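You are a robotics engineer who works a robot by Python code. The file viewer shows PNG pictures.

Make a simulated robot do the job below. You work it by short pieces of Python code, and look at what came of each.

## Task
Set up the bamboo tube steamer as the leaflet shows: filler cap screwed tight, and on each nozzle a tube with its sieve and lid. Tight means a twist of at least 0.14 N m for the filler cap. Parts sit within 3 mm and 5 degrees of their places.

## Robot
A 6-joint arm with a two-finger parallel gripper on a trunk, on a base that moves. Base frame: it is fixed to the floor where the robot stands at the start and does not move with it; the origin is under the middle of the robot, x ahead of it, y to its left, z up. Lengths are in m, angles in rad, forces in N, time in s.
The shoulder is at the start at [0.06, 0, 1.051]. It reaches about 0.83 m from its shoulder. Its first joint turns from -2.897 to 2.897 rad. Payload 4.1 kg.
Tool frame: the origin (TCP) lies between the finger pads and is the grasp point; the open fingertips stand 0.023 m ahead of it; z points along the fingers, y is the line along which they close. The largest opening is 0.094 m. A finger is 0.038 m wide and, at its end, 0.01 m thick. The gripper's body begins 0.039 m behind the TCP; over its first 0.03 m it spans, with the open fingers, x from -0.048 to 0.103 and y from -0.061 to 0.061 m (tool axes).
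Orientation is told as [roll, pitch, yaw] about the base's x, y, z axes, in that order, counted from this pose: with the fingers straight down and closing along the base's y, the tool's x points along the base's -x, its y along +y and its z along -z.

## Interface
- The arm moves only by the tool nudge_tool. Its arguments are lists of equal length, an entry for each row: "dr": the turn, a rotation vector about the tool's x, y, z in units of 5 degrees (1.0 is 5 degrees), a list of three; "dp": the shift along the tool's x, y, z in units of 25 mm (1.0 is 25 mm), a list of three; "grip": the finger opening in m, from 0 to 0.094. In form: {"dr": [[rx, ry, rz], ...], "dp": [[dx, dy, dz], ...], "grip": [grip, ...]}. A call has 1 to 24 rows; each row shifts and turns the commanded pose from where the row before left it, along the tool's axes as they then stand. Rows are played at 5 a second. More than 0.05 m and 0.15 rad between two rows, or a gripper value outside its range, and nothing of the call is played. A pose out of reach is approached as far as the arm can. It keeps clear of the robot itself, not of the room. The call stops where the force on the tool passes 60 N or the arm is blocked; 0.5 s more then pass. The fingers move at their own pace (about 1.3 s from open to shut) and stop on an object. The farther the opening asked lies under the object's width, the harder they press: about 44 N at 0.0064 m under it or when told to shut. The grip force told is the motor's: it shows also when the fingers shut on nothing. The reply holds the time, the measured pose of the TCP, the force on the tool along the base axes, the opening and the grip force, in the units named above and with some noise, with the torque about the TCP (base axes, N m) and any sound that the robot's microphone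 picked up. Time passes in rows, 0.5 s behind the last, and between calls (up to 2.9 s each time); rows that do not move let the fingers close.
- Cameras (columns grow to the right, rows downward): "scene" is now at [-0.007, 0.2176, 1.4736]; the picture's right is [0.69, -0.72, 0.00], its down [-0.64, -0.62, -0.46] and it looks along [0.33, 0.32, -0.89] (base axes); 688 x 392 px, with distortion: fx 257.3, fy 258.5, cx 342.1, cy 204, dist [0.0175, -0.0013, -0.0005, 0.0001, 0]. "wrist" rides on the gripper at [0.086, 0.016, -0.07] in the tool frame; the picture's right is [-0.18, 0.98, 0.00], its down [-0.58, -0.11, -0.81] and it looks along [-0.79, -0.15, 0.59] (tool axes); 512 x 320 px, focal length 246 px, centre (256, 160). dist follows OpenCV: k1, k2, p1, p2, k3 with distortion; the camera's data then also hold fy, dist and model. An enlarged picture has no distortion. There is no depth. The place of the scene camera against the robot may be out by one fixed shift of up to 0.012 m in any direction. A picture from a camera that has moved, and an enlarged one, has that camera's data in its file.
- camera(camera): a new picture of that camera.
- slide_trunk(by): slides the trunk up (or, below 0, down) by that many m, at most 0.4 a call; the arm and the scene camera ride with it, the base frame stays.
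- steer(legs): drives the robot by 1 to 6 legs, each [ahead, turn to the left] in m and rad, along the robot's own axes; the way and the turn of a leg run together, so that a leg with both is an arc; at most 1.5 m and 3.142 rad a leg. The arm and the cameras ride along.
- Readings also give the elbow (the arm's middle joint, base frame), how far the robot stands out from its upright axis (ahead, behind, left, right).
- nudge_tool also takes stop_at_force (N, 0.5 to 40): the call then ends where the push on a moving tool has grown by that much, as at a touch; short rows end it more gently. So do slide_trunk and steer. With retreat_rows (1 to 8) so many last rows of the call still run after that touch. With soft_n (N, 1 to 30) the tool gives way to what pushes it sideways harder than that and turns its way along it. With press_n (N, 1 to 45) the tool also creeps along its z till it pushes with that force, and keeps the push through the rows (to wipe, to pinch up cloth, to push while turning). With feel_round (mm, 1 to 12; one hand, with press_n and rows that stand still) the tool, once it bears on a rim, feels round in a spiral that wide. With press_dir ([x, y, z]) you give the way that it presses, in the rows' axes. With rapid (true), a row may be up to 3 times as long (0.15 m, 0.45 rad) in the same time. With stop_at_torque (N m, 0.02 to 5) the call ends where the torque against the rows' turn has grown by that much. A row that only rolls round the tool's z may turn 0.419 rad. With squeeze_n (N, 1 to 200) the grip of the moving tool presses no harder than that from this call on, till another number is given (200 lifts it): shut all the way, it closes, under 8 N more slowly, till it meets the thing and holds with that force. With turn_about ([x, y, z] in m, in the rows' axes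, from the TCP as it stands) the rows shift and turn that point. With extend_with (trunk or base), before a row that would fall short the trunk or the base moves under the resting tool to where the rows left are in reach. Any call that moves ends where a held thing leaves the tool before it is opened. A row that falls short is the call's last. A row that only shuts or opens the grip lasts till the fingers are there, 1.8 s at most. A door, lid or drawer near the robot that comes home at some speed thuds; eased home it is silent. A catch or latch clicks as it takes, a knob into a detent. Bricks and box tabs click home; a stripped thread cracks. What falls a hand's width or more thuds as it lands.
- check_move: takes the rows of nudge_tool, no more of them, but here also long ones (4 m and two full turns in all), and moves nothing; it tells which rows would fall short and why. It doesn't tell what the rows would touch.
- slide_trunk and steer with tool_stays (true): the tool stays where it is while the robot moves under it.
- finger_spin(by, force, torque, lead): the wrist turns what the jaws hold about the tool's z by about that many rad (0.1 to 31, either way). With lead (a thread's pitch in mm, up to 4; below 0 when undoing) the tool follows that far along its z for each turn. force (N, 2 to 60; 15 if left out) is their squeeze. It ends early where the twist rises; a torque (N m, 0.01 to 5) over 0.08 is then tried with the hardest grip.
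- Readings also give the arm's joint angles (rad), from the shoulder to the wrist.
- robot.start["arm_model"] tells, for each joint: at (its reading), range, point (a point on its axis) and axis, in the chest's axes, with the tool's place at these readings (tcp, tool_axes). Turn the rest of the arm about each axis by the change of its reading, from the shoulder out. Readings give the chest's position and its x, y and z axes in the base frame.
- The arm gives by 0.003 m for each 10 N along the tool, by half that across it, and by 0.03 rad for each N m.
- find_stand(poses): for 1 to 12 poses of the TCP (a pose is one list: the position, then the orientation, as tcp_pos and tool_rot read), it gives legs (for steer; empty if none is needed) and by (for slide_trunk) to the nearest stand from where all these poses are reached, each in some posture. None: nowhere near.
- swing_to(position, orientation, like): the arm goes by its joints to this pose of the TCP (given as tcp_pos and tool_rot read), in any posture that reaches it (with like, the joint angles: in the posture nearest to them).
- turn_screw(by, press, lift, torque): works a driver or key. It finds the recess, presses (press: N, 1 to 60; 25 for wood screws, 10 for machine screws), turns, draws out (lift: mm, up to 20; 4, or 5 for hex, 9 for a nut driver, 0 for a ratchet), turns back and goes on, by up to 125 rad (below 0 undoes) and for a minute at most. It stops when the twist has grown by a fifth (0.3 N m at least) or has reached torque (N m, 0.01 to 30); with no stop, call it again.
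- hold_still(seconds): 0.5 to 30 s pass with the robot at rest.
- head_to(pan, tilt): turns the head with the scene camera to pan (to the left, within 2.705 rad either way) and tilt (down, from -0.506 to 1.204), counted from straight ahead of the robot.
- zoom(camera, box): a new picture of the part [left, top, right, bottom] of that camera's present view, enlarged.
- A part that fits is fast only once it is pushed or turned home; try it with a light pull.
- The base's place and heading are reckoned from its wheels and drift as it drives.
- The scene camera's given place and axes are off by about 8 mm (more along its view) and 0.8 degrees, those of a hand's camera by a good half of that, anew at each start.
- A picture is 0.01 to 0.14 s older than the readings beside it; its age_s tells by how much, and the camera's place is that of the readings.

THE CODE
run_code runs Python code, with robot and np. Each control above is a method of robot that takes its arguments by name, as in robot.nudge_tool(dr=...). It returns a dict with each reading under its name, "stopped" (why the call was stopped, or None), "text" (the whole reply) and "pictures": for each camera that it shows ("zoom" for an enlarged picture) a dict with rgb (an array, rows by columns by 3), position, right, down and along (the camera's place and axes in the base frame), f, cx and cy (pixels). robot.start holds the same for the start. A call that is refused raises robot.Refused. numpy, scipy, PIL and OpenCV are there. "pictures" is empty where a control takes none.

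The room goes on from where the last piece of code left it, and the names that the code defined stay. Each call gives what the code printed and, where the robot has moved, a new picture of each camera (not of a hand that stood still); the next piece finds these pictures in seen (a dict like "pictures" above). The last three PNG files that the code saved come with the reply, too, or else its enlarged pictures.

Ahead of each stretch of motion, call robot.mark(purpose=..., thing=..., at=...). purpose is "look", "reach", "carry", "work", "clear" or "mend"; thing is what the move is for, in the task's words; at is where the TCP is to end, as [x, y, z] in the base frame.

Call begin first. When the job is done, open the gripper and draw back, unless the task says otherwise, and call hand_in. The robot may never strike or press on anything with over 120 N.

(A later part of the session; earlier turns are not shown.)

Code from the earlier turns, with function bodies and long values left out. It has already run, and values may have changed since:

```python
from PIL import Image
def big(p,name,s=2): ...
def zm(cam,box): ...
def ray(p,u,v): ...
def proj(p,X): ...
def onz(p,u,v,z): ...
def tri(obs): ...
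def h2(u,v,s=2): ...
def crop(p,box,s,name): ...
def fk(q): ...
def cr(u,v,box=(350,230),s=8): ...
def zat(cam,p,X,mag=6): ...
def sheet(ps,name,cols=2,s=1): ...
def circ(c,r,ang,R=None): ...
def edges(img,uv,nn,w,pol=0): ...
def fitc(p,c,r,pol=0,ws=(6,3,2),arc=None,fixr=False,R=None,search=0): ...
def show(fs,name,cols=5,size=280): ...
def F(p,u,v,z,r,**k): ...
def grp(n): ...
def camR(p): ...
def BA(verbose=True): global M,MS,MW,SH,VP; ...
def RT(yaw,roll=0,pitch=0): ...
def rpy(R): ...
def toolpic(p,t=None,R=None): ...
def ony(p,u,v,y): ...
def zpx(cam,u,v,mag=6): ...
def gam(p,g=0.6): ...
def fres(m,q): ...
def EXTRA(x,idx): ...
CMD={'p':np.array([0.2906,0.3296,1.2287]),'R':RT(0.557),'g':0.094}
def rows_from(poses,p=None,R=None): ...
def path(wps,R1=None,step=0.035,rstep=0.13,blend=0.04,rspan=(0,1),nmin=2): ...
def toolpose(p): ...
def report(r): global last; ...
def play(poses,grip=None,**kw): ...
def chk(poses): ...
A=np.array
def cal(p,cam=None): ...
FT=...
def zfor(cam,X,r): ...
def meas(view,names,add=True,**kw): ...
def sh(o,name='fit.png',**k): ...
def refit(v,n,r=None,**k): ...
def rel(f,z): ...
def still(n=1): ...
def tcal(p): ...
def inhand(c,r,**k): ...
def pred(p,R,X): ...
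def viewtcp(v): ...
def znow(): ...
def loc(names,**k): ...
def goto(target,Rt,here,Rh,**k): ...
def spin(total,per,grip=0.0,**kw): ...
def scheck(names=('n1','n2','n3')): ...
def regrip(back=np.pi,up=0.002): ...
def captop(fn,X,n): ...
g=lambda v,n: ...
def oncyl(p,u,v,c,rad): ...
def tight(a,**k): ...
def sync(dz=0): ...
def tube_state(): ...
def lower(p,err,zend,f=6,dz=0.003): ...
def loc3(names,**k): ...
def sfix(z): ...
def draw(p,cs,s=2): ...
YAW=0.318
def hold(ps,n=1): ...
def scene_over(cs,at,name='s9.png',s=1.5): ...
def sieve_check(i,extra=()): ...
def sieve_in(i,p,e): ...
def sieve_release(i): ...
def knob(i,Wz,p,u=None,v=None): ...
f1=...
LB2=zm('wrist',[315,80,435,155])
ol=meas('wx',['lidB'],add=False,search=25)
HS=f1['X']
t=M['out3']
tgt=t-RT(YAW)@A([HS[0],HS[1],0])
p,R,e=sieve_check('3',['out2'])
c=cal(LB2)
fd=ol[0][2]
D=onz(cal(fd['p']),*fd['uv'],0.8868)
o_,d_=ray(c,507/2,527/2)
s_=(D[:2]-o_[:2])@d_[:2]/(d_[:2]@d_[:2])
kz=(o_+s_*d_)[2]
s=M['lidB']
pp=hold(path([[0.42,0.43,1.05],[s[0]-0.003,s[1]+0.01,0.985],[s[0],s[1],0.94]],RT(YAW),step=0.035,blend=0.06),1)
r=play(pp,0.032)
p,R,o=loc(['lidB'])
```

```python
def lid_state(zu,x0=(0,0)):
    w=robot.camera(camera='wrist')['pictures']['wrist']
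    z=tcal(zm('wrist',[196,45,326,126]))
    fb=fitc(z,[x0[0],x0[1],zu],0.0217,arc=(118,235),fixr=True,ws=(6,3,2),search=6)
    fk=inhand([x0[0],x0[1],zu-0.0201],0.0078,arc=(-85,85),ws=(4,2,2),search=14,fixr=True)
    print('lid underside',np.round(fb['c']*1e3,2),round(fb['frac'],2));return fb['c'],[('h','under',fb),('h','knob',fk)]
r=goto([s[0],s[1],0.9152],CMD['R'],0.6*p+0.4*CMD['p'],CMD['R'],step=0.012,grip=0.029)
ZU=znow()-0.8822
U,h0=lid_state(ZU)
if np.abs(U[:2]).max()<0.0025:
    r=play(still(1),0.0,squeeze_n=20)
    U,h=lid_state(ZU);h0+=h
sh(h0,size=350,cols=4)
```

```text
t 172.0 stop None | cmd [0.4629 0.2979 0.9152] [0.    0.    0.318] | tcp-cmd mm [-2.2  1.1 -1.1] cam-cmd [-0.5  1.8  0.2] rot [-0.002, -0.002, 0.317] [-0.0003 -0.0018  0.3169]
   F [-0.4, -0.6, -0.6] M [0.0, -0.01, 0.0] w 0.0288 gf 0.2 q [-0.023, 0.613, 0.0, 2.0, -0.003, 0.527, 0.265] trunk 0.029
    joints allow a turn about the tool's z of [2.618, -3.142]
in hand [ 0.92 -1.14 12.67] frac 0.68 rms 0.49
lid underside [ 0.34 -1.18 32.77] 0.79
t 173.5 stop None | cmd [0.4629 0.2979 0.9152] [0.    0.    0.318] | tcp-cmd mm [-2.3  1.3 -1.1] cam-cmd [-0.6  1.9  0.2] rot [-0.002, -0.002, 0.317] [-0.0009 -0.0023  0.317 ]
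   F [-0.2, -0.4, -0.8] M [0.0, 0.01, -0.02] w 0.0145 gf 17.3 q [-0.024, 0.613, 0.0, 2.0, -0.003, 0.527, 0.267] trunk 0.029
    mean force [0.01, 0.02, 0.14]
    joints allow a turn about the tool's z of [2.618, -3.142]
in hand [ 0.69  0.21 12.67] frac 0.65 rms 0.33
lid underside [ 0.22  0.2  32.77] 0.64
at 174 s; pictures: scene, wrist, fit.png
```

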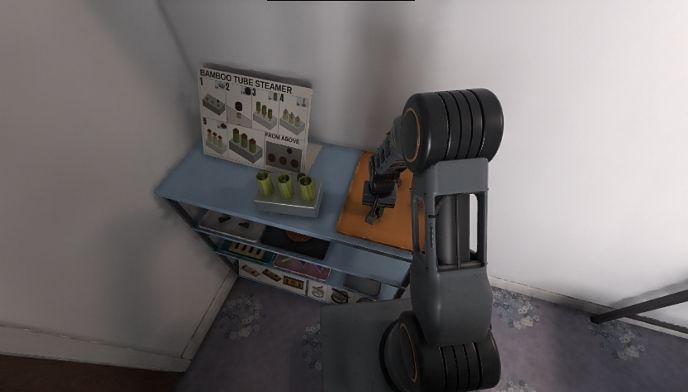

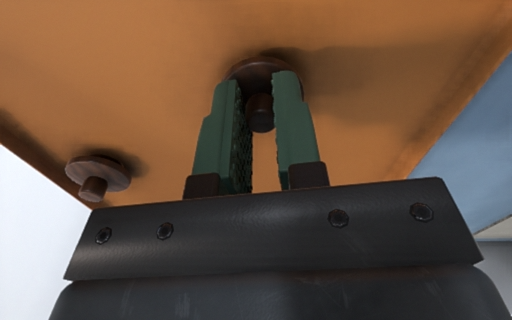

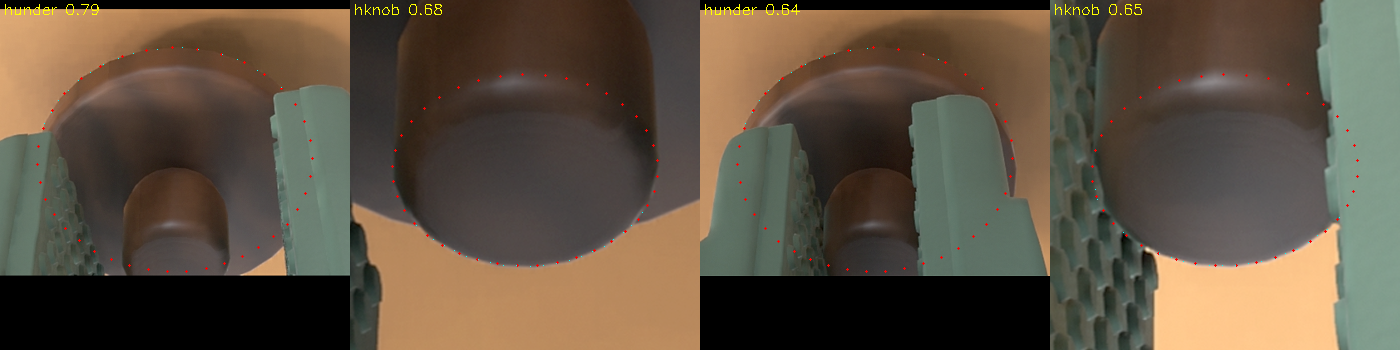

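```python
def lid_check(i,names):
    p,R,o=loc3(names,search=25);U,h=lid_state(ZU,HL[:2])
    ot=meas('wx',['out'+i],add=False,arc=(140,220),fixr=True,search=12)
    print('tube seen at',(p+rel(ot[0][2],1.0021-p[2])-M['out'+i])*1e3)
    X=A([*(U[:2]+h[1][1]['X'][:2])/2,ZU]);e=p+R@X-M['out'+i];print('lid underside err mm',e*1e3)
    sh(o+ot+h,size=300,cols=5);return p,R,e
HL=(U+h[1][1]['X'])/2;t=M['out1'];tgt=t-RT(YAW)@A([HL[0],HL[1],0])
robot.mark(purpose='carry',thing='lid',at=[tgt[0],tgt[1],1.035])
pp=hold(path([[CMD['p'][0],CMD['p'][1],1.0],[0.43,0.40,1.075],[tgt[0],tgt[1],1.075],[tgt[0],tgt[1],1.049]],RT(YAW),step=0.035,blend=0.05))
r=play(pp)
p,R,e=lid_check('1',['out2','out3'])
big(zm('wrist',[190,20,334,110]),'sv.png')
```

```text
Traceback (most recent call last):
  File "code76", line 8, in <module>
    HL=(U+h[1][1]['X'])/2;t=M['out1'];tgt=t-RT(YAW)@A([HL[0],HL[1],0])
          ~~~~~~~^^^^^
TypeError: string indices must be integers, not 'str'
at 174 s; pictures: none, as the robot has not moved
```

```python
def lid_check(i,names):
    p,R,o=loc3(names,search=25);U,h=lid_state(ZU,HL[:2])
    ot=meas('wx',['out'+i],add=False,arc=(140,220),fixr=True,search=12)
    print('tube seen at',(p+rel(ot[0][2],1.0021-p[2])-M['out'+i])*1e3)
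    X=A([*(U[:2]+h[1][2]['X'][:2])/2,ZU]);e=p+R@X-M['out'+i];print('lid underside err mm',e*1e3)
    sh(o+ot+h,size=300,cols=5);return p,R,e
HL=(U+h[1][2]['X'])/2;t=M['out1'];tgt=t-RT(YAW)@A([HL[0],HL[1],0])
robot.mark(purpose='carry',thing='lid',at=[tgt[0],tgt[1],1.035])
pp=hold(path([[CMD['p'][0],CMD['p'][1],1.0],[0.43,0.40,1.075],[tgt[0],tgt[1],1.075],[tgt[0],tgt[1],1.049]],RT(YAW),step=0.035,blend=0.05))
r=play(pp)
p,R,e=lid_check('1',['out2','out3'])
big(zm('wrist',[190,20,334,110]),'sv.png')
```

```text
t 177.2 stop None | cmd [0.3547 0.6326 1.049 ] [0.    0.    0.318] | tcp-cmd mm [-1.9  1.2  0.8] cam-cmd [0.2 1.5 1.3] rot [-0.002, -0.002, 0.317] [-0.0027 -0.0019  0.3164]
   F [0.5, 0.6, 0.3] M [-0.01, -0.01, 0.02] w 0.0145 gf 16.8 q [-0.618, 0.937, 0.0, 0.916, -0.002, 1.286, 0.857] trunk 0.029
    joints allow a turn about the tool's z of [2.094, -3.84]
wx out2 d mm [0.8 0.6] r 0.0200 frac 0.91 rms 0.30
wx out3 d mm [1.1 0.3] r 0.0201 frac 0.90 rms 0.32
   tcp [0.3546 0.6331 1.0496] z read 1.0495
in hand [ 0.61  0.46 12.67] frac 0.53 rms 0.34
lid underside [ 0.27  0.23 32.77] 1.0
wx out1 d mm [0.7 0.9] r 0.0199 frac 1.00 rms 0.21
tube seen at [-0.1142 -0.1044  0.    ]
lid underside err mm [-0.0132  0.6368 14.7744]
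at 177 s; pictures: scene, wrist, fit.png, sv.png
```

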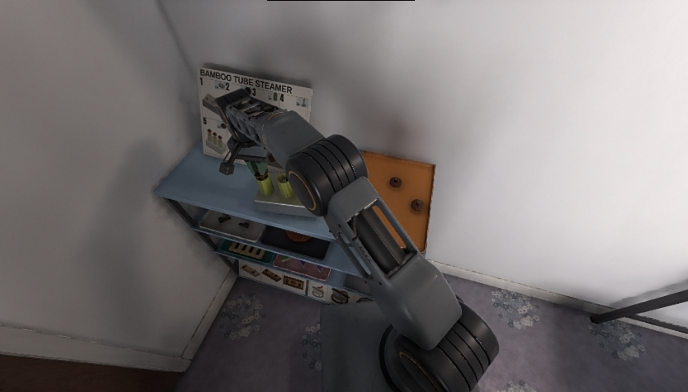

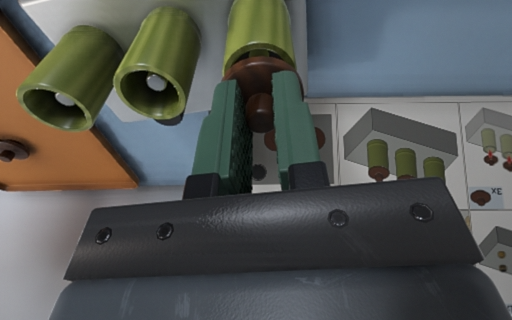

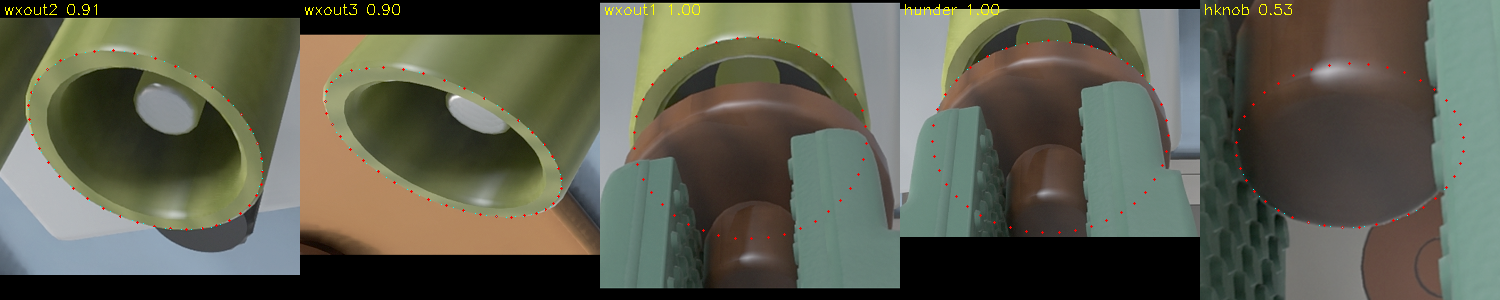

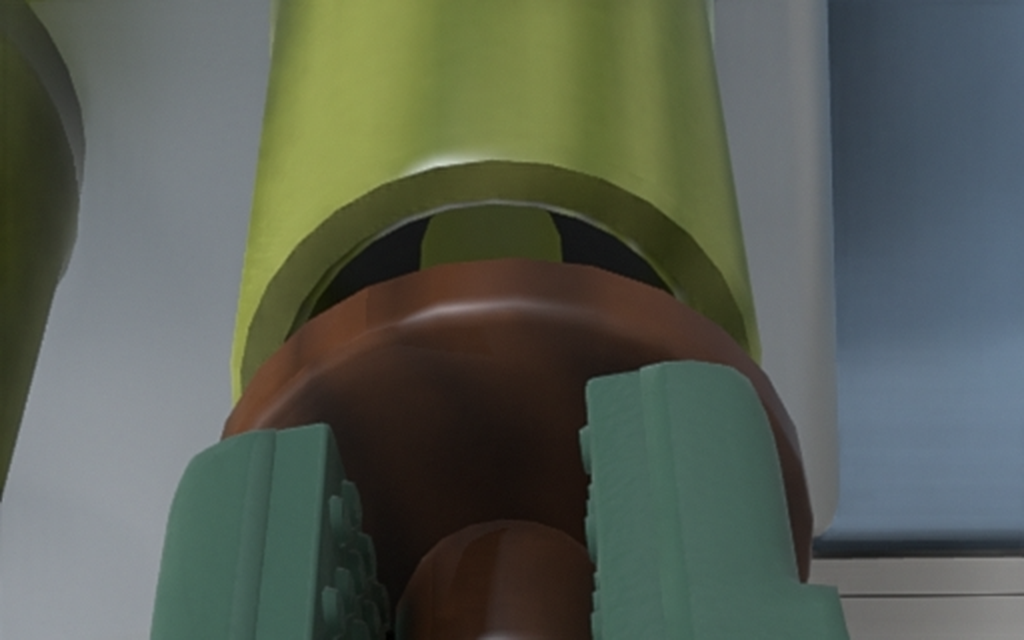

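```python
r=lower(p,e*0.8,1.029,f=6,dz=0.0025)
p,R,o=loc3(['out2','out3'],search=25);U,h=lid_state(ZU,HL[:2]);print('underside vs rim mm',(p+R@U-M['out1'])*1e3)
sh(o+h,size=300,cols=4)
sheet([zm('wrist',[190,20,334,110]),zat('scene',cal(seen['scene'],'scene'),M['out1'])],'sv.png')
```

```text
t 179.5 stop stopped in row 8: the force on the tool changed by as much as was asked; the commanded pose now lies on the row's line, as far along as the tool got | cmd [0.3556 0.6323 1.0354] [-0.002 -0.002  0.317] | tcp-cmd mm [0. 0. 0.] cam-cmd [-1.   0.9  0.3] rot [-0.002, -0.002, 0.317] [-0.0007 -0.0032  0.3175]
   F [0.6, -0.5, 0.4] M [0.04, 0.03, 0.0] w 0.0145 gf 17.2 q [-0.616, 0.951, 0.0, 0.937, -0.002, 1.255, 0.855] trunk 0.029
    joints allow a turn about the tool's z of [2.094, -3.84]
    stopped in row 8 the force on the tool changed by as much as was asked; the commanded pose now lies on the row's line, as far along as the tool got
wx out2 d mm [-0.7  0.6] r 0.0199 frac 0.89 rms 0.31
wx out3 d mm [-0.6  0.7] r 0.0199 frac 0.91 rms 0.37
   tcp [0.3552 0.6326 1.0357] z read 1.0355
in hand [ 0.67  0.18 12.67] frac 0.58 rms 0.27
lid underside [ 0.2   0.17 32.77] 0.95
underside vs rim mm [0.8396 0.0628 0.8543]
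at 180 s; pictures: scene, wrist, fit.png, sv.png
```

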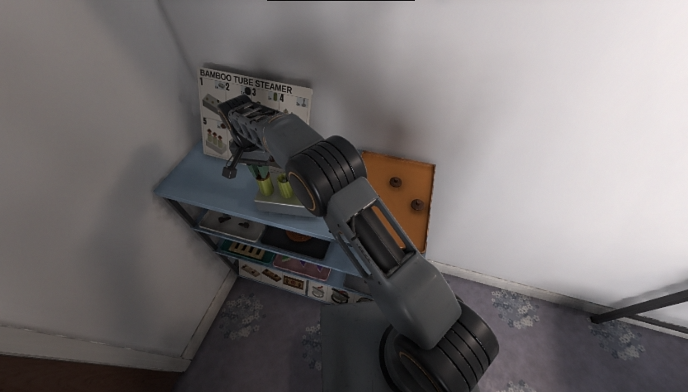

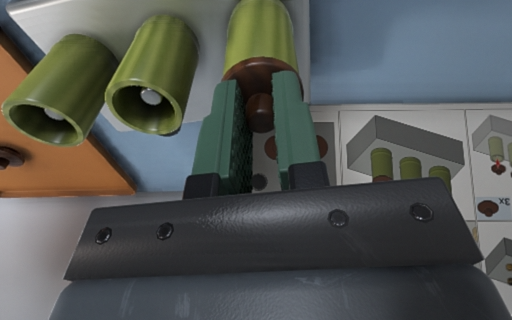

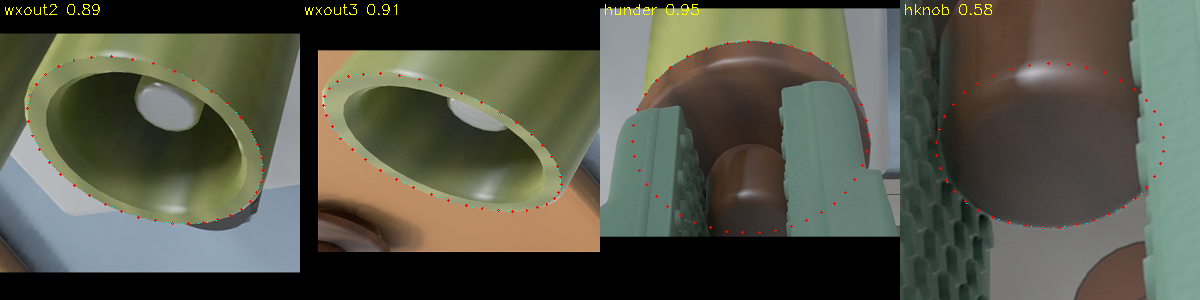

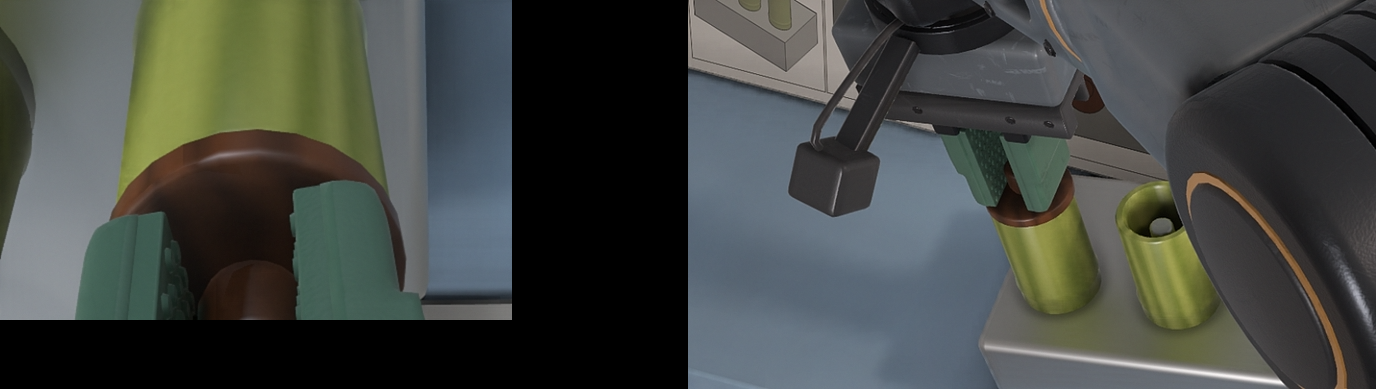

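```python
robot.mark(purpose='work',thing='lid',at=[p[0],p[1],1.035])
CMD['p']=p.copy();CMD['R']=RT(YAW)
r=play(still(4),0.0,press_n=14)
p,R,o=loc3(['out2','out3'],search=25);U,h=lid_state(ZU,HL[:2]);print('underside vs rim mm',(p+R@U-M['out1'])*1e3)
sh(o+h,size=300,cols=4)
```

```text
t 180.6 stop None | cmd [0.3552 0.6326 1.0357] [0.    0.    0.318] | tcp-cmd mm [-1.3  0.  -2.5] cam-cmd [-0.4  0.1 -1.6] rot [0.004, -0.006, 0.317] [ 0.0032 -0.0049  0.3166]
   F [-1.7, -2.3, 13.2] M [-0.02, 0.03, 0.03] w 0.0145 gf 17.5 q [-0.616, 0.951, 0.0, 0.939, -0.002, 1.246, 0.855] trunk 0.029
    mean force [-1.82, -0.07, 10.25]
    joints allow a turn about the tool's z of [2.094, -3.84]
wx out2 d mm [-1.   0.5] r 0.0198 frac 0.91 rms 0.28
wx out3 d mm [-1.1  1. ] r 0.0198 frac 0.93 rms 0.31
   tcp [0.355  0.6325 1.0349] z read 1.0347
in hand [ 0.13  0.06 12.67] frac 0.72 rms 0.35
lid underside [-0.03  0.11 32.77] 0.95
underside vs rim mm [0.9593 0.14   0.0166]
at 181 s; pictures: scene, wrist, fit.png
```

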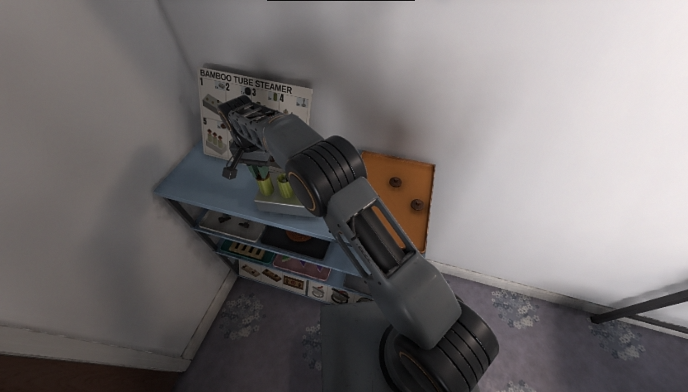

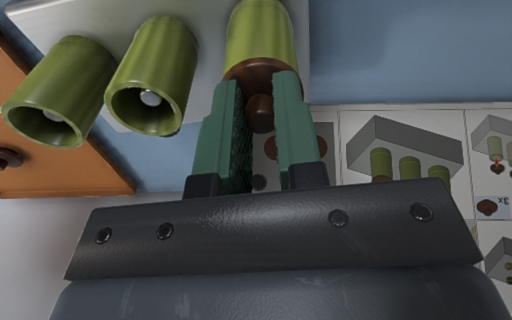

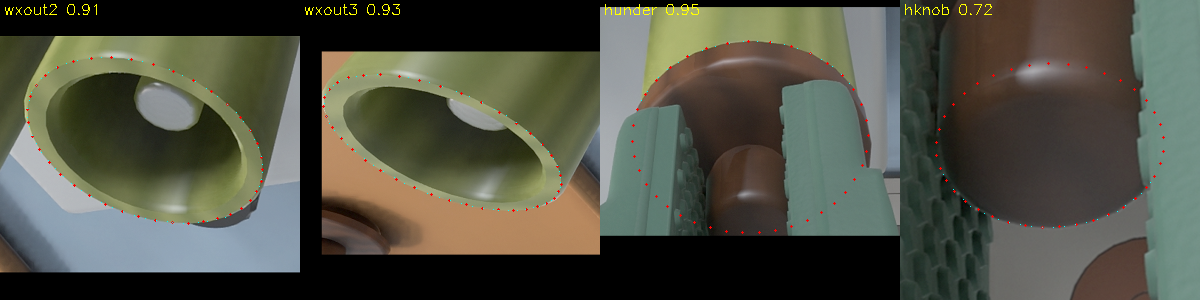

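```python
def lid_release(i,p,shift,fz):
    robot.mark(purpose='clear',thing='lid',at=[p[0],p[1],1.07])
    CMD['p']=p-[0,0,0.0003*fz];CMD['R']=RT(YAW);q=p+[shift[0],shift[1],0]
    ps=[(q,CMD['R'])]*2;gs=[0,0]
    ps+=[(q,CMD['R'])];gs+=[0.03]
    for z in (0.006,0.016,0.027,0.033): ps.append((q+[0,0,z],CMD['R']));gs.append(0.03)
    return play(ps,gs)
r=lid_release('1',p,[-0.0012,0],13)
p,R,o=loc3(['out2','out3'],search=25)
for i in '123': M['lid'+i]=A([*M['n'+i][:2],1.0067])
ol=meas('wx',['lid1'],add=False);off=p+rel(ol[0][2],1.0067-p[2])-M['lid1'];print('lid 1 off nozzle mm',off*1e3)
o2=meas('s',['lidA','lidC'],add=False,search=8)
sh(o+ol+o2,size=300,cols=5)
```

```text
t 182.8 stop None | cmd [0.3538 0.6325 1.0679] [0.    0.    0.318] | tcp-cmd mm [-0.9 -0.5 -4.1] cam-cmd [ 0.7  1.1 -4.1] rot [-0.002, -0.002, 0.32] [ 0.0001 -0.0024  0.3182]
   F [0.0, 0.4, -0.4] M [0.01, 0.01, 0.01] w 0.0298 gf 0.1 q [-0.616, 0.923, 0.0, 0.901, -0.002, 1.316, 0.855] trunk 0.029
    joints allow a turn about the tool's z of [2.094, -3.84]
wx out2 d mm [-0.1  0.8] r 0.0199 frac 0.92 rms 0.30
wx out3 d mm [0.1 0.9] r 0.0199 frac 0.90 rms 0.32
   tcp [0.3537 0.6333 1.0648] z read 1.0658
wx lid1 d mm [1.6 0.5] r 0.0216 frac 0.82 rms 0.26
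lid 1 off nozzle mm [1.4415 0.3129 0.    ]
s lidA d mm [0.9 0.2] r 0.0211 frac 0.94 rms 0.28
s lidC d mm [ 0.6 -0. ] r 0.0215 frac 0.98 rms 0.29
at 183 s; pictures: scene, wrist, fit.png
```

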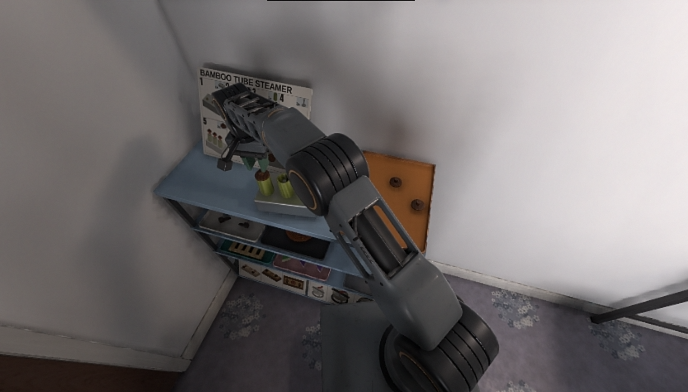

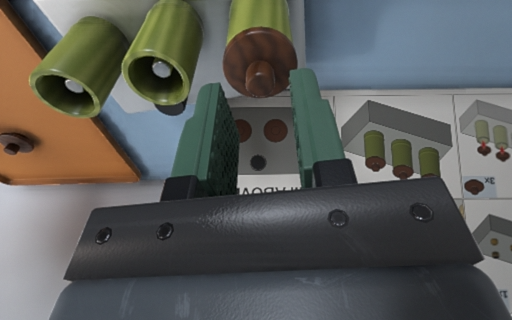

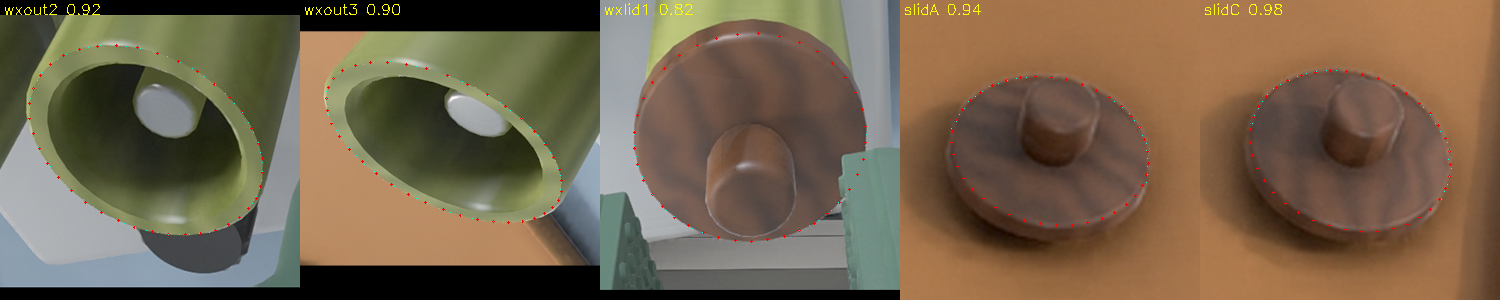

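```python
M['lid1']+=off
CMD['p']=A([0.3537,0.6328,1.0643])
def lid_fetch(k,via):
    global ZU,U,h,HL
    s=M['lid'+k]
    robot.mark(purpose='reach',thing='lid',at=[s[0],s[1],0.9155])
    d=A(via)[:2]-s[:2];d=d/np.linalg.norm(d)*0.01
    r=play(hold(path([via,[s[0]+d[0],s[1]+d[1],0.985],[s[0],s[1],0.94]],RT(YAW),step=0.037,blend=0.06),1),0.032)
    p,R,o=loc(['lid'+k]);sh(o,cols=1,size=400)
    assert o[0][2]['frac']>0.6 and np.linalg.norm((p-s)[:2])<0.004
    r=goto([s[0],s[1],0.9154],CMD['R'],A([0.6,0.35,0.8])*(p-CMD['p'])+CMD['p'],CMD['R'],step=0.012,grip=0.029)
    ZU=znow()-0.8822
    U,h0=lid_state(ZU)
    if np.abs(U[:2]).max()<0.0025 and h0[0][2]['frac']>0.5:
        r=play(still(1),0.0,squeeze_n=20)
        U,h=lid_state(ZU);h0+=h;HL=(U+h[1][2]['X'])/2
    sh(o+h0,size=280,cols=5)
lid_fetch('A',[0.44,0.515,1.065])
```

```text
t 186.2 stop None | cmd [0.6119 0.2866 0.94  ] [0.    0.    0.318] | tcp-cmd mm [-0.9 -2.7 -2.7] cam-cmd [-0.6 -0.2 -2.1] rot [-0.002, -0.002, 0.32] [ 0.0001 -0.0009  0.3174]
   F [0.5, -0.3, -0.2] M [0.01, -0.02, 0.02] w 0.0325 gf 0.1 q [0.15, 0.85, 0.0, 1.44, 0.0, 0.85, 0.087] trunk 0.029
    joints allow a turn about the tool's z of [2.793, -2.967]
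wx lidA d mm [0.3 0.2] r 0.0213 frac 0.72 rms 0.32
   tcp from lidA [0.6104 0.2861 0.9388]
t 187.2 stop None | cmd [0.6119 0.2866 0.9154] [0.    0.    0.318] | tcp-cmd mm [ 0.3 -1.7  0.2] cam-cmd [ 0.6 -0.3 -0.7] rot [-0.002, -0.002, 0.32] [-0.0023 -0.0024  0.3176]
   F [0.1, 0.5, -0.4] M [0.02, -0.06, 0.0] w 0.0286 gf 0.1 q [0.15, 0.899, 0.0, 1.426, 0.0, 0.815, 0.089] trunk 0.029
    joints allow a turn about the tool's z of [2.793, -2.967]
in hand [ 1.59 -0.29 12.99] frac 0.68 rms 0.48
lid underside [ 1.1  -0.32 33.09] 0.67
t 188.8 stop None | cmd [0.6119 0.2866 0.9154] [0.    0.    0.318] | tcp-cmd mm [ 0.4 -1.5  0.1] cam-cmd [ 0.6 -0.1 -0.7] rot [-0.002, -0.002, 0.32] [-0.0025 -0.0025  0.3177]
   F [-0.2, -0.1, 0.2] M [-0.03, 0.0, 0.0] w 0.0148 gf 16.6 q [0.15, 0.899, 0.0, 1.424, 0.0, 0.815, 0.089] trunk 0.029
    mean force [0.25, 0.01, 0.07]
    joints allow a turn about the tool's z of [2.793, -2.967]
in hand [ 1.42  0.25 12.99] frac 0.74 rms 0.43
lid underside [ 1.08  0.21 33.09] 0.67
at 189 s; pictures: scene, wrist, fit.png
```

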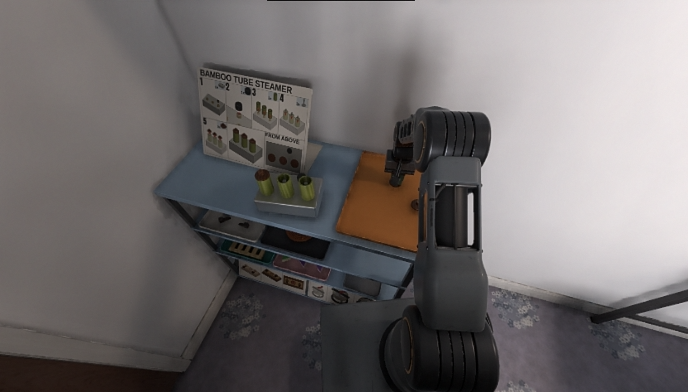

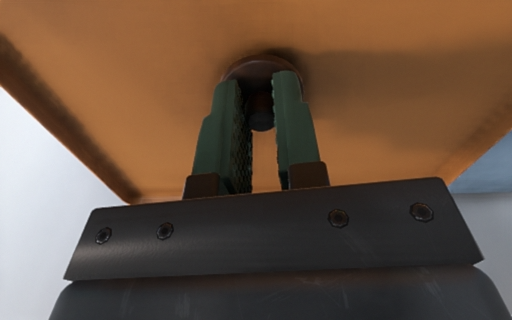

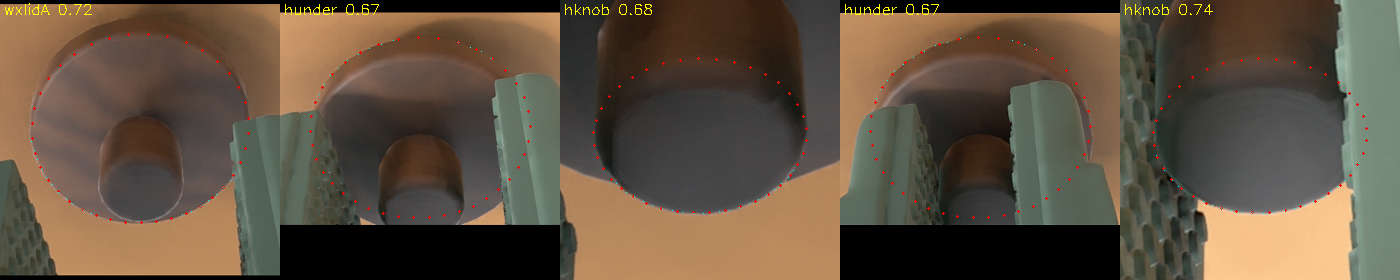

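```python
t=M['out2'];tgt=t-RT(YAW)@A([HL[0],HL[1],0])-[0.0005,0,0]
robot.mark(purpose='carry',thing='lid',at=[tgt[0],tgt[1],1.035])
pp=hold(path([[CMD['p'][0],CMD['p'][1],0.99],[0.49,0.435,1.075],[tgt[0],tgt[1],1.075],[tgt[0],tgt[1],1.049]],RT(YAW),step=0.035,blend=0.05))
r=play(pp)
p,R,e=lid_check('2',['out3','lid1'])
```

```text
t 192.7 stop None | cmd [0.3754 0.5703 1.049 ] [0.    0.    0.318] | tcp-cmd mm [ 1.7 -0.4  1.5] cam-cmd [1.9 0.9 0.8] rot [-0.002, -0.002, 0.32] [ 0.0003 -0.002   0.3194]
   F [-0.2, 0.2, -0.5] M [-0.01, 0.02, -0.01] w 0.0146 gf 17.0 q [-0.536, 0.745, 0.0, 1.26, -0.002, 1.136, 0.775] trunk 0.029
    joints allow a turn about the tool's z of [2.094, -3.665]
wx out3 d mm [-0.7  1.2] r 0.0198 frac 0.88 rms 0.28
wx lid1 d mm [-0.5 -0.2] r 0.0215 frac 0.90 rms 0.28
   tcp [0.377  0.5705 1.0509] z read 1.0496
in hand [ 1.36  0.22 12.99] frac 0.60 rms 0.44
lid underside [ 1.1   0.16 33.09] 0.97
wx out2 d mm [-0.7  0.9] r 0.0199 frac 1.00 rms 0.24
tube seen at [-0.1365  0.3211  0.    ]
lid underside err mm [ 1.2421  0.2181 15.7284]
at 193 s; pictures: scene, wrist, fit.png
```

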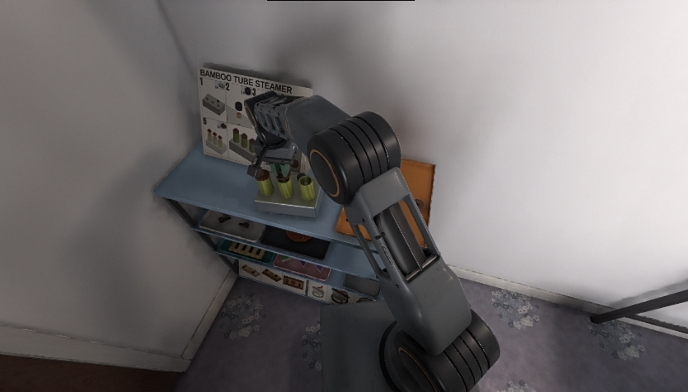

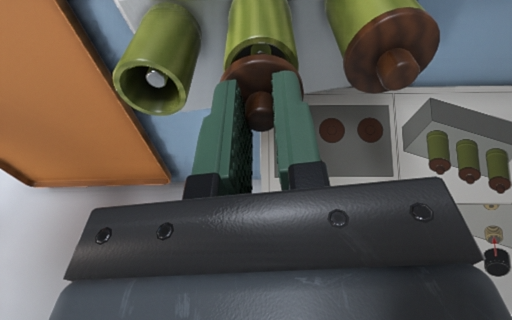

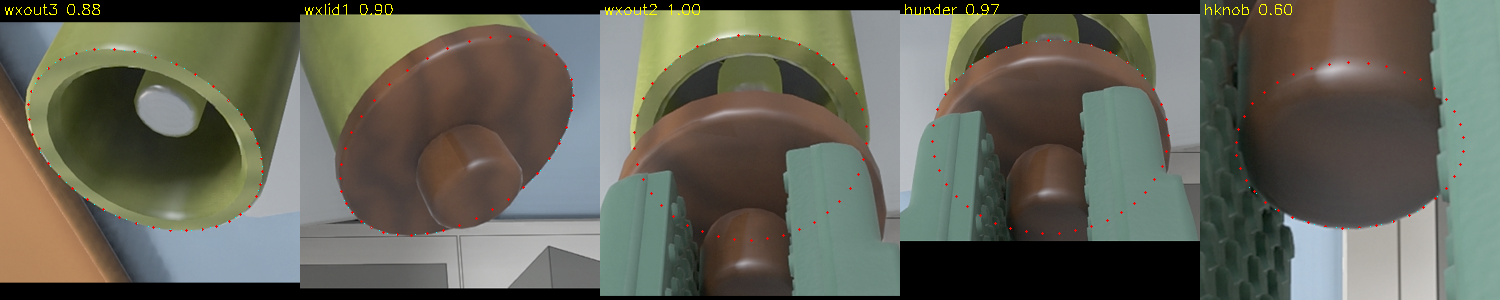

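```python
def lid_seat(i,p,e,names):
    r=lower(p,e,1.029,f=6,dz=0.0025)
    p,R,o=loc3(names,search=25);U,h=lid_state(ZU,HL[:2]);d=(p+R@U-M['out'+i])*1e3;print('underside vs rim mm',d)
    sh(o+h,size=300,cols=4)
    assert d[2]<2.2 and np.hypot(*d[:2])<2
    robot.mark(purpose='work',thing='lid',at=[p[0],p[1],1.035])
    CMD['p']=p.copy();CMD['R']=RT(YAW)
    r=play([(p-[0,0,0.002],CMD['R']),(p-[0,0,0.004],CMD['R'])],0.0)
    robot.mark(purpose='clear',thing='lid',at=[p[0],p[1],1.068])
    q=p-[0,0,0.0003]
    r=play([(q,CMD['R'])]*2+[(q+[0,0,z],CMD['R']) for z in (0.006,0.016,0.027,0.033)],[0]+[0.03]*5)
    p,R,o=loc3(names,search=25)
    ol=meas('wx',['lid'+i],add=False);off=p+rel(ol[0][2],1.0067-p[2])-M['lid'+i];print('lid off nozzle mm',off*1e3);M['lid'+i]+=off
    sh(o+ol,size=300,cols=4);return p
p=lid_seat('2',p,e,['out3','lid1'])
```

```text
t 195.0 stop stopped in row 8: the force on the tool changed by as much as was asked; the commanded pose now lies on the row's line, as far along as the tool got | cmd [0.3747 0.5704 1.0345] [-0.002 -0.004  0.32 ] | tcp-cmd mm [0. 0. 0.] cam-cmd [0.5 1.7 1. ] rot [-0.002, -0.004, 0.32] [-0.0003 -0.0031  0.3186]
   F [-0.8, -0.3, 0.7] M [0.01, 0.0, -0.03] w 0.0146 gf 17.0 q [-0.539, 0.761, 0.0, 1.278, -0.002, 1.101, 0.778] trunk 0.029
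    joints allow a turn about the tool's z of [2.094, -3.665]
    stopped in row 8 the force on the tool changed by as much as was asked; the commanded pose now lies on the row's line, as far along as the tool got
wx out3 d mm [-0.3  1.6] r 0.0199 frac 0.94 rms 0.33
wx lid1 d mm [-0.2  0.7] r 0.0215 frac 1.00 rms 0.35
   tcp [0.375  0.5708 1.0361] z read 1.0347
in hand [ 1.32  0.21 12.99] frac 0.56 rms 0.39
lid underside [ 1.04  0.15 33.09] 0.95
underside vs rim mm [-0.55    0.5692  0.8866]
t 195.6 stop None | cmd [0.375  0.5708 1.0321] [0.    0.    0.318] | tcp-cmd mm [-0.3 -0.6  2.3] cam-cmd [-0.9  0.3  3.3] rot [0.004, -0.002, 0.319] [ 0.0025 -0.0047  0.3191]
   F [0.2, -0.3, 7.9] M [-0.03, 0.03, 0.02] w 0.0146 gf 16.5 q [-0.538, 0.761, 0.0, 1.279, 0.0, 1.098, 0.777] trunk 0.029
    joints allow a turn about the tool's z of [2.094, -3.665]
t 197.6 stop None | cmd [0.375  0.5708 1.0688] [0.    0.    0.318] | tcp-cmd mm [-0.7 -1.3 -2. ] cam-cmd [-1.   1.3 -1.6] rot [0.002, 0.003, 0.317] [-0.0005  0.0032  0.318 ]
   F [-0.7, -0.2, 0.1] M [-0.01, 0.0, -0.01] w 0.0297 gf 0.0 q [-0.536, 0.724, 0.0, 1.239, 0.003, 1.18, 0.773] trunk 0.029
    joints allow a turn about the tool's z of [2.094, -3.665]
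wx out3 d mm [-2.2  1.9] r 0.0198 frac 0.88 rms 0.27
wx lid1 d mm [-1.9  0.4] r 0.0215 frac 1.00 rms 0.25
   tcp [0.3752 0.5707 1.0686] z read 1.0679
wx lid2 d mm [-1.1  1.2] r 0.0214 frac 0.74 rms 0.41
lid off nozzle mm [ 0.9898 -0.0604  0.    ]
at 198 s; pictures: scene, wrist, fit.png
```

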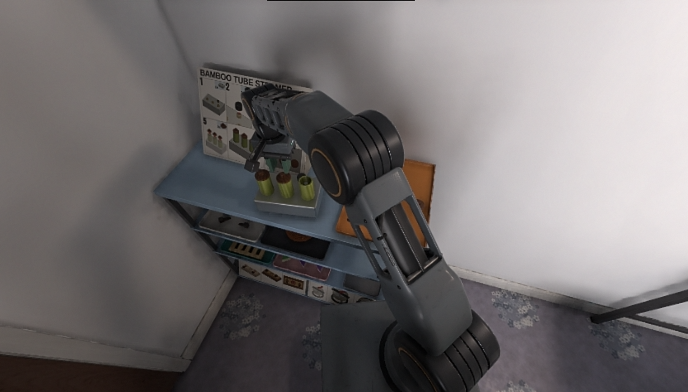

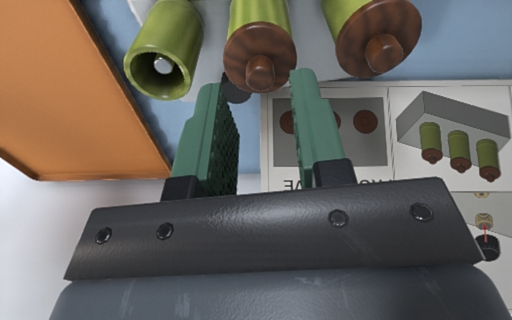

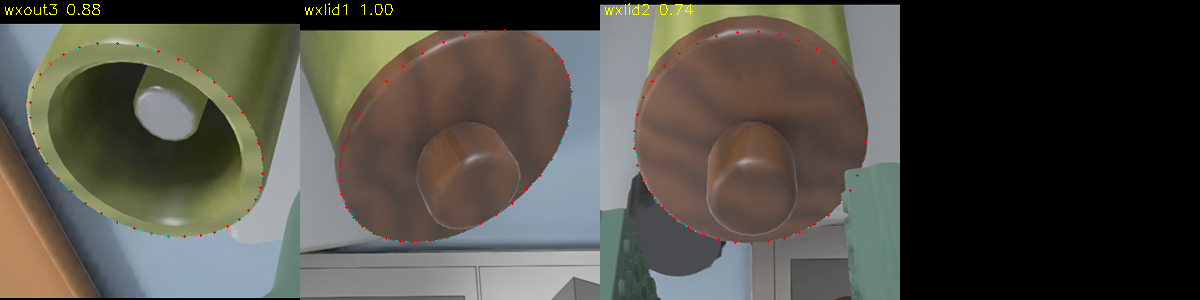

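```python
CMD['p']=CMD['p']-[0,0.0003,0.0012]
lid_fetch('C',[0.435,0.44,1.066])
```

```text
t 201.1 stop None | cmd [0.5514 0.1884 0.94  ] [0.    0.    0.318] | tcp-cmd mm [-0.1  0.3 -1.6] cam-cmd [ 0.7  0.8 -0.5] rot [0.002, 0.003, 0.317] [0.0024 0.0037 0.32  ]
   F [0.3, 0.4, 0.3] M [0.0, 0.03, 0.01] w 0.0327 gf 0.1 q [0.298, 0.635, 0.0, 1.85, 0.002, 0.661, -0.061] trunk 0.029
    joints allow a turn about the tool's z of [2.967, -2.967]
wx lidC d mm [1.3 0.1] r 0.0215 frac 0.86 rms 0.35
   tcp from lidC [0.5508 0.1892 0.9395]
t 202.3 stop None | cmd [0.5514 0.1884 0.9154] [0.    0.    0.318] | tcp-cmd mm [ 1.6 -1.2 -0.8] cam-cmd [ 1.1 -0.9 -0.4] rot [0.002, 0.005, 0.317] [0.0023 0.0046 0.3194]
   F [0.6, 0.4, 0.3] M [-0.03, -0.01, 0.01] w 0.0288 gf 0.0 q [0.302, 0.693, 0.0, 1.843, 0.002, 0.611, -0.065] trunk 0.029
    joints allow a turn about the tool's z of [2.967, -2.967]
in hand [ 0.48  0.7  12.79] frac 0.70 rms 0.47
lid underside [ 0.23  0.74 32.89] 0.72
t 203.8 stop None | cmd [0.5514 0.1884 0.9154] [0.    0.    0.318] | tcp-cmd mm [ 0.2 -2.2 -0.2] cam-cmd [ 1.6 -1.5  0.6] rot [0.002, 0.004, 0.319] [0.0019 0.0051 0.3179]
   F [-0.8, 0.8, 3.3] M [-0.01, 0.04, 0.02] w 0.0149 gf 16.8 q [0.302, 0.689, 0.0, 1.843, 0.003, 0.613, -0.068] trunk 0.029
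    mean force [0.3, -0.1, 0.67]
    joints allow a turn about the tool's z of [2.967, -2.967]
in hand [ 1.31  0.29 12.79] frac 0.60 rms 0.38
lid underside [ 0.64  0.24 32.89] 0.79
at 204 s; pictures: scene, wrist, fit.png
```

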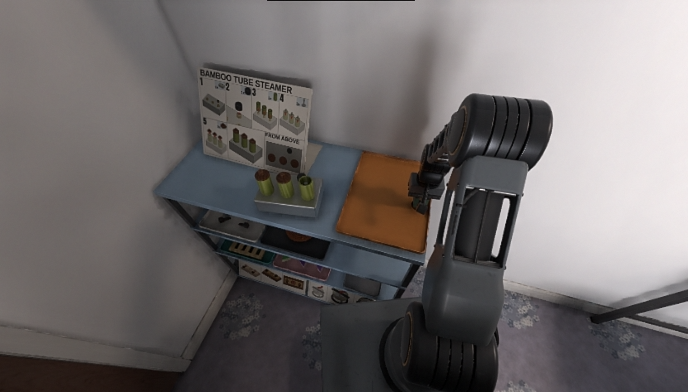

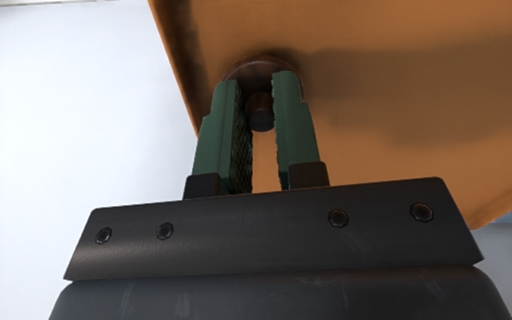

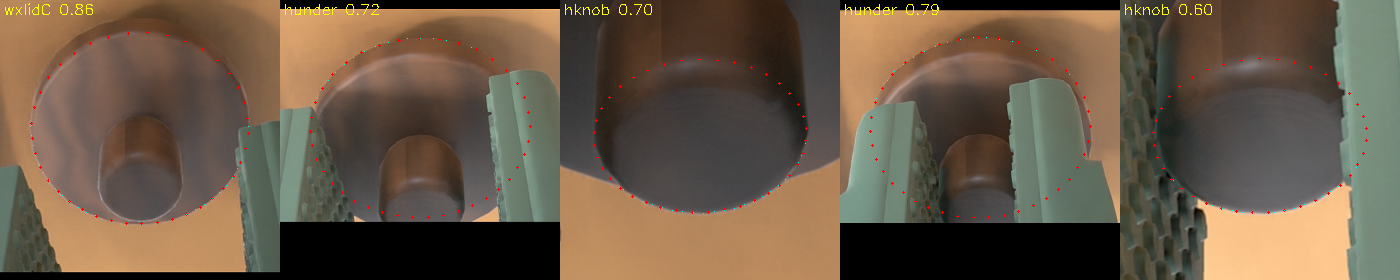

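```python
t=M['out3'];tgt=t-RT(YAW)@A([HL[0],HL[1],0])-[0.0005,0,0]
robot.mark(purpose='carry',thing='lid',at=[tgt[0],tgt[1],1.035])
pp=hold(path([[CMD['p'][0],CMD['p'][1],0.99],[0.455,0.385,1.075],[tgt[0],tgt[1],1.075],[tgt[0],tgt[1],1.049]],RT(YAW),step=0.035,blend=0.05))
r=play(pp)
p,R,e=lid_check('3',['lid2'])
big(zm('wrist',[190,20,334,110]),'sv.png')
```

```text
t 207.2 stop None | cmd [0.3955 0.5076 1.049 ] [0.    0.    0.318] | tcp-cmd mm [ 0.9 -0.4  0.5] cam-cmd [0.7 0.7 0.3] rot [0.0, 0.001, 0.318] [0.0023 0.0008 0.3193]
   F [-0.6, 0.3, -0.8] M [0.0, 0.0, -0.01] w 0.0149 gf 17.3 q [-0.445, 0.602, 0.0, 1.504, 0.002, 1.035, 0.682] trunk 0.029
    joints allow a turn about the tool's z of [2.269, -3.665]
wx lid2 d mm [-0.5  0.2] r 0.0215 frac 0.98 rms 0.36
   tcp [0.3968 0.5082 1.0492] z read 1.0492
in hand [ 1.22  0.25 12.79] frac 0.67 rms 0.41
lid underside [ 0.64  0.23 32.89] 1.0
wx out3 d mm [-0.3  0.6] r 0.0199 frac 1.00 rms 0.21
tube seen at [0.1932 0.4561 0.    ]
lid underside err mm [ 0.764   0.5934 14.2069]
at 207 s; pictures: scene, wrist, fit.png, sv.png
```

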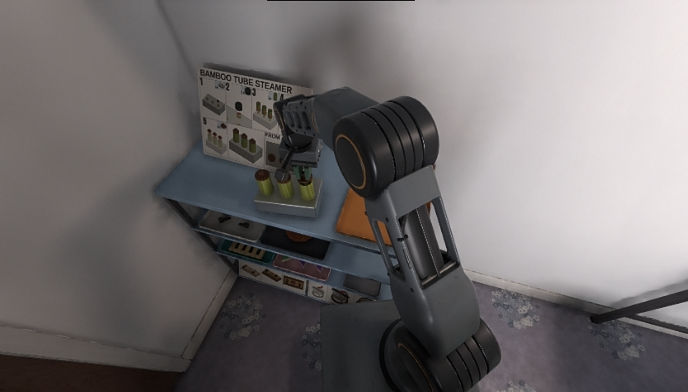

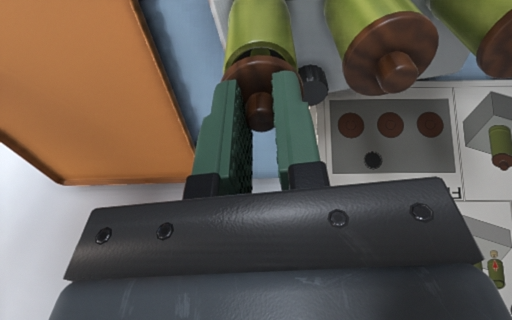

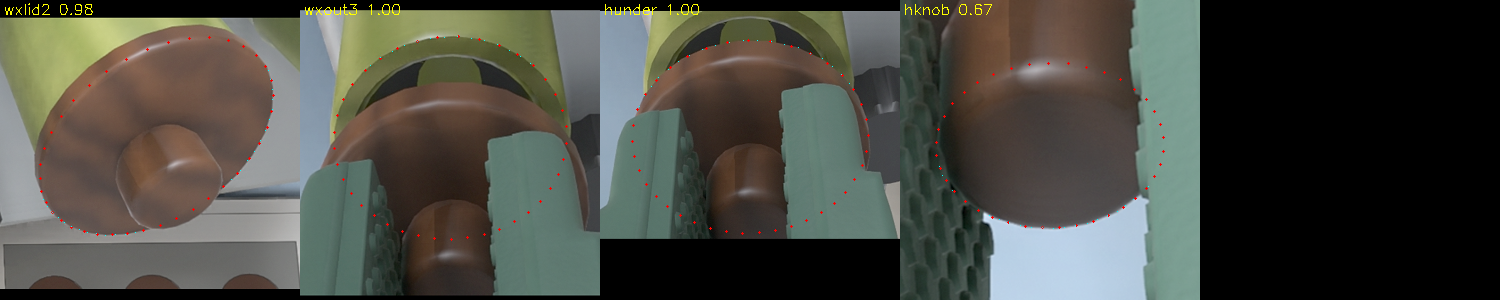

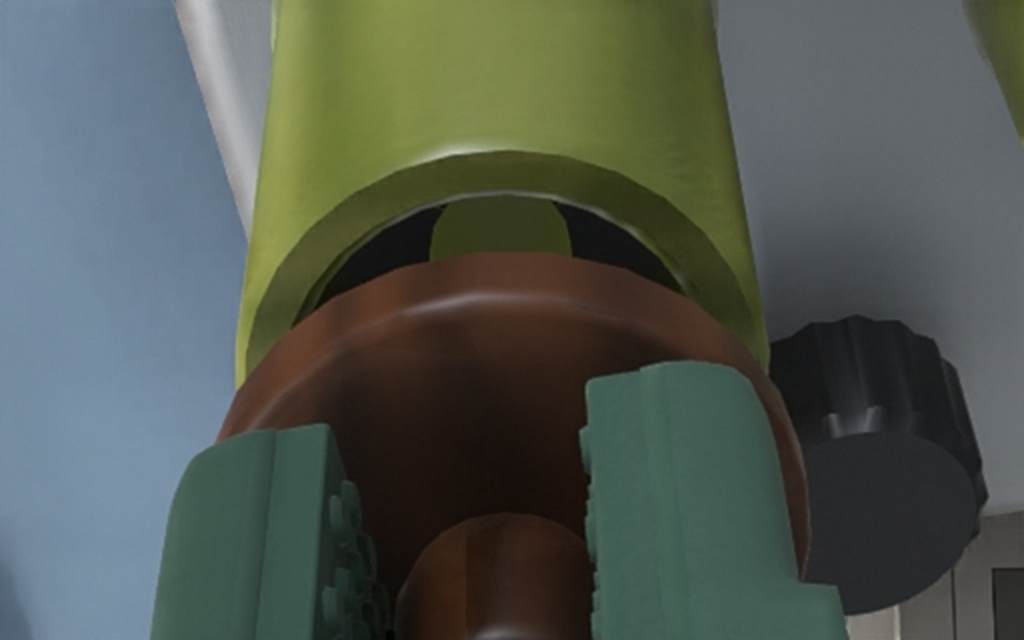

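```python
p=lid_seat('3',p,A([0.0007,0.0002,0]),['lid2'])
```

```text
t 209.4 stop stopped in row 8: the force on the tool changed by as much as was asked; the commanded pose now lies on the row's line, as far along as the tool got | cmd [0.396  0.5061 1.0347] [0.    0.    0.318] | tcp-cmd mm [0. 0. 0.] cam-cmd [-0.8  1.1  2. ] rot [0.0, 0.0, 0.318] [0.0013 0.0017 0.3188]
   F [0.7, 1.3, 1.2] M [0.01, 0.0, 0.0] w 0.0149 gf 16.7 q [-0.445, 0.618, 0.0, 1.524, 0.002, 1.0, 0.682] trunk 0.029
    joints allow a turn about the tool's z of [2.269, -3.665]
    stopped in row 8 the force on the tool changed by as much as was asked; the commanded pose now lies on the row's line, as far along as the tool got
wx lid2 d mm [-0.5  0.7] r 0.0217 frac 0.92 rms 0.40
   tcp [0.3966 0.5076 1.0352] z read 1.0352
in hand [ 1.19  0.23 12.79] frac 0.65 rms 0.40
lid underside [ 0.57  0.23 32.89] 1.0
underside vs rim mm [0.8852 0.1129 0.2168]
t 210.0 stop None | cmd [0.3966 0.5076 1.0312] [0.    0.    0.318] | tcp-cmd mm [-0.6 -1.6  3.4] cam-cmd [-1.5 -0.5  5.5] rot [0.002, 0.0, 0.318] [0.003  0.0007 0.3189]
   F [0.0, -1.6, 9.8] M [-0.03, 0.04, 0.01] w 0.0148 gf 17.1 q [-0.445, 0.62, 0.0, 1.524, 0.002, 0.998, 0.681] trunk 0.029
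    joints allow a turn about the tool's z of [2.269, -3.665]
t 212.0 stop None | cmd [0.3966 0.5076 1.0679] [0.    0.    0.318] | tcp-cmd mm [-1.  -1.3 -2.5] cam-cmd [-1.   0.6 -0.9] rot [0.002, 0.0, 0.318] [ 0.0032 -0.0004  0.3189]
   F [0.0, 0.1, 0.1] M [-0.01, -0.01, 0.02] w 0.0296 gf 0.1 q [-0.445, 0.572, 0.0, 1.497, 0.002, 1.068, 0.682] trunk 0.029
    joints allow a turn about the tool's z of [2.269, -3.665]
wx lid2 d mm [0.1 1.6] r 0.0217 frac 0.94 rms 0.37
   tcp [0.3955 0.5065 1.067 ] z read 1.0670
wx lid3 d mm [1.  0.8] r 0.0218 frac 0.80 rms 0.29
lid off nozzle mm [ 0.9076 -0.9134  0.    ]
at 212 s; pictures: scene, wrist, fit.png
```

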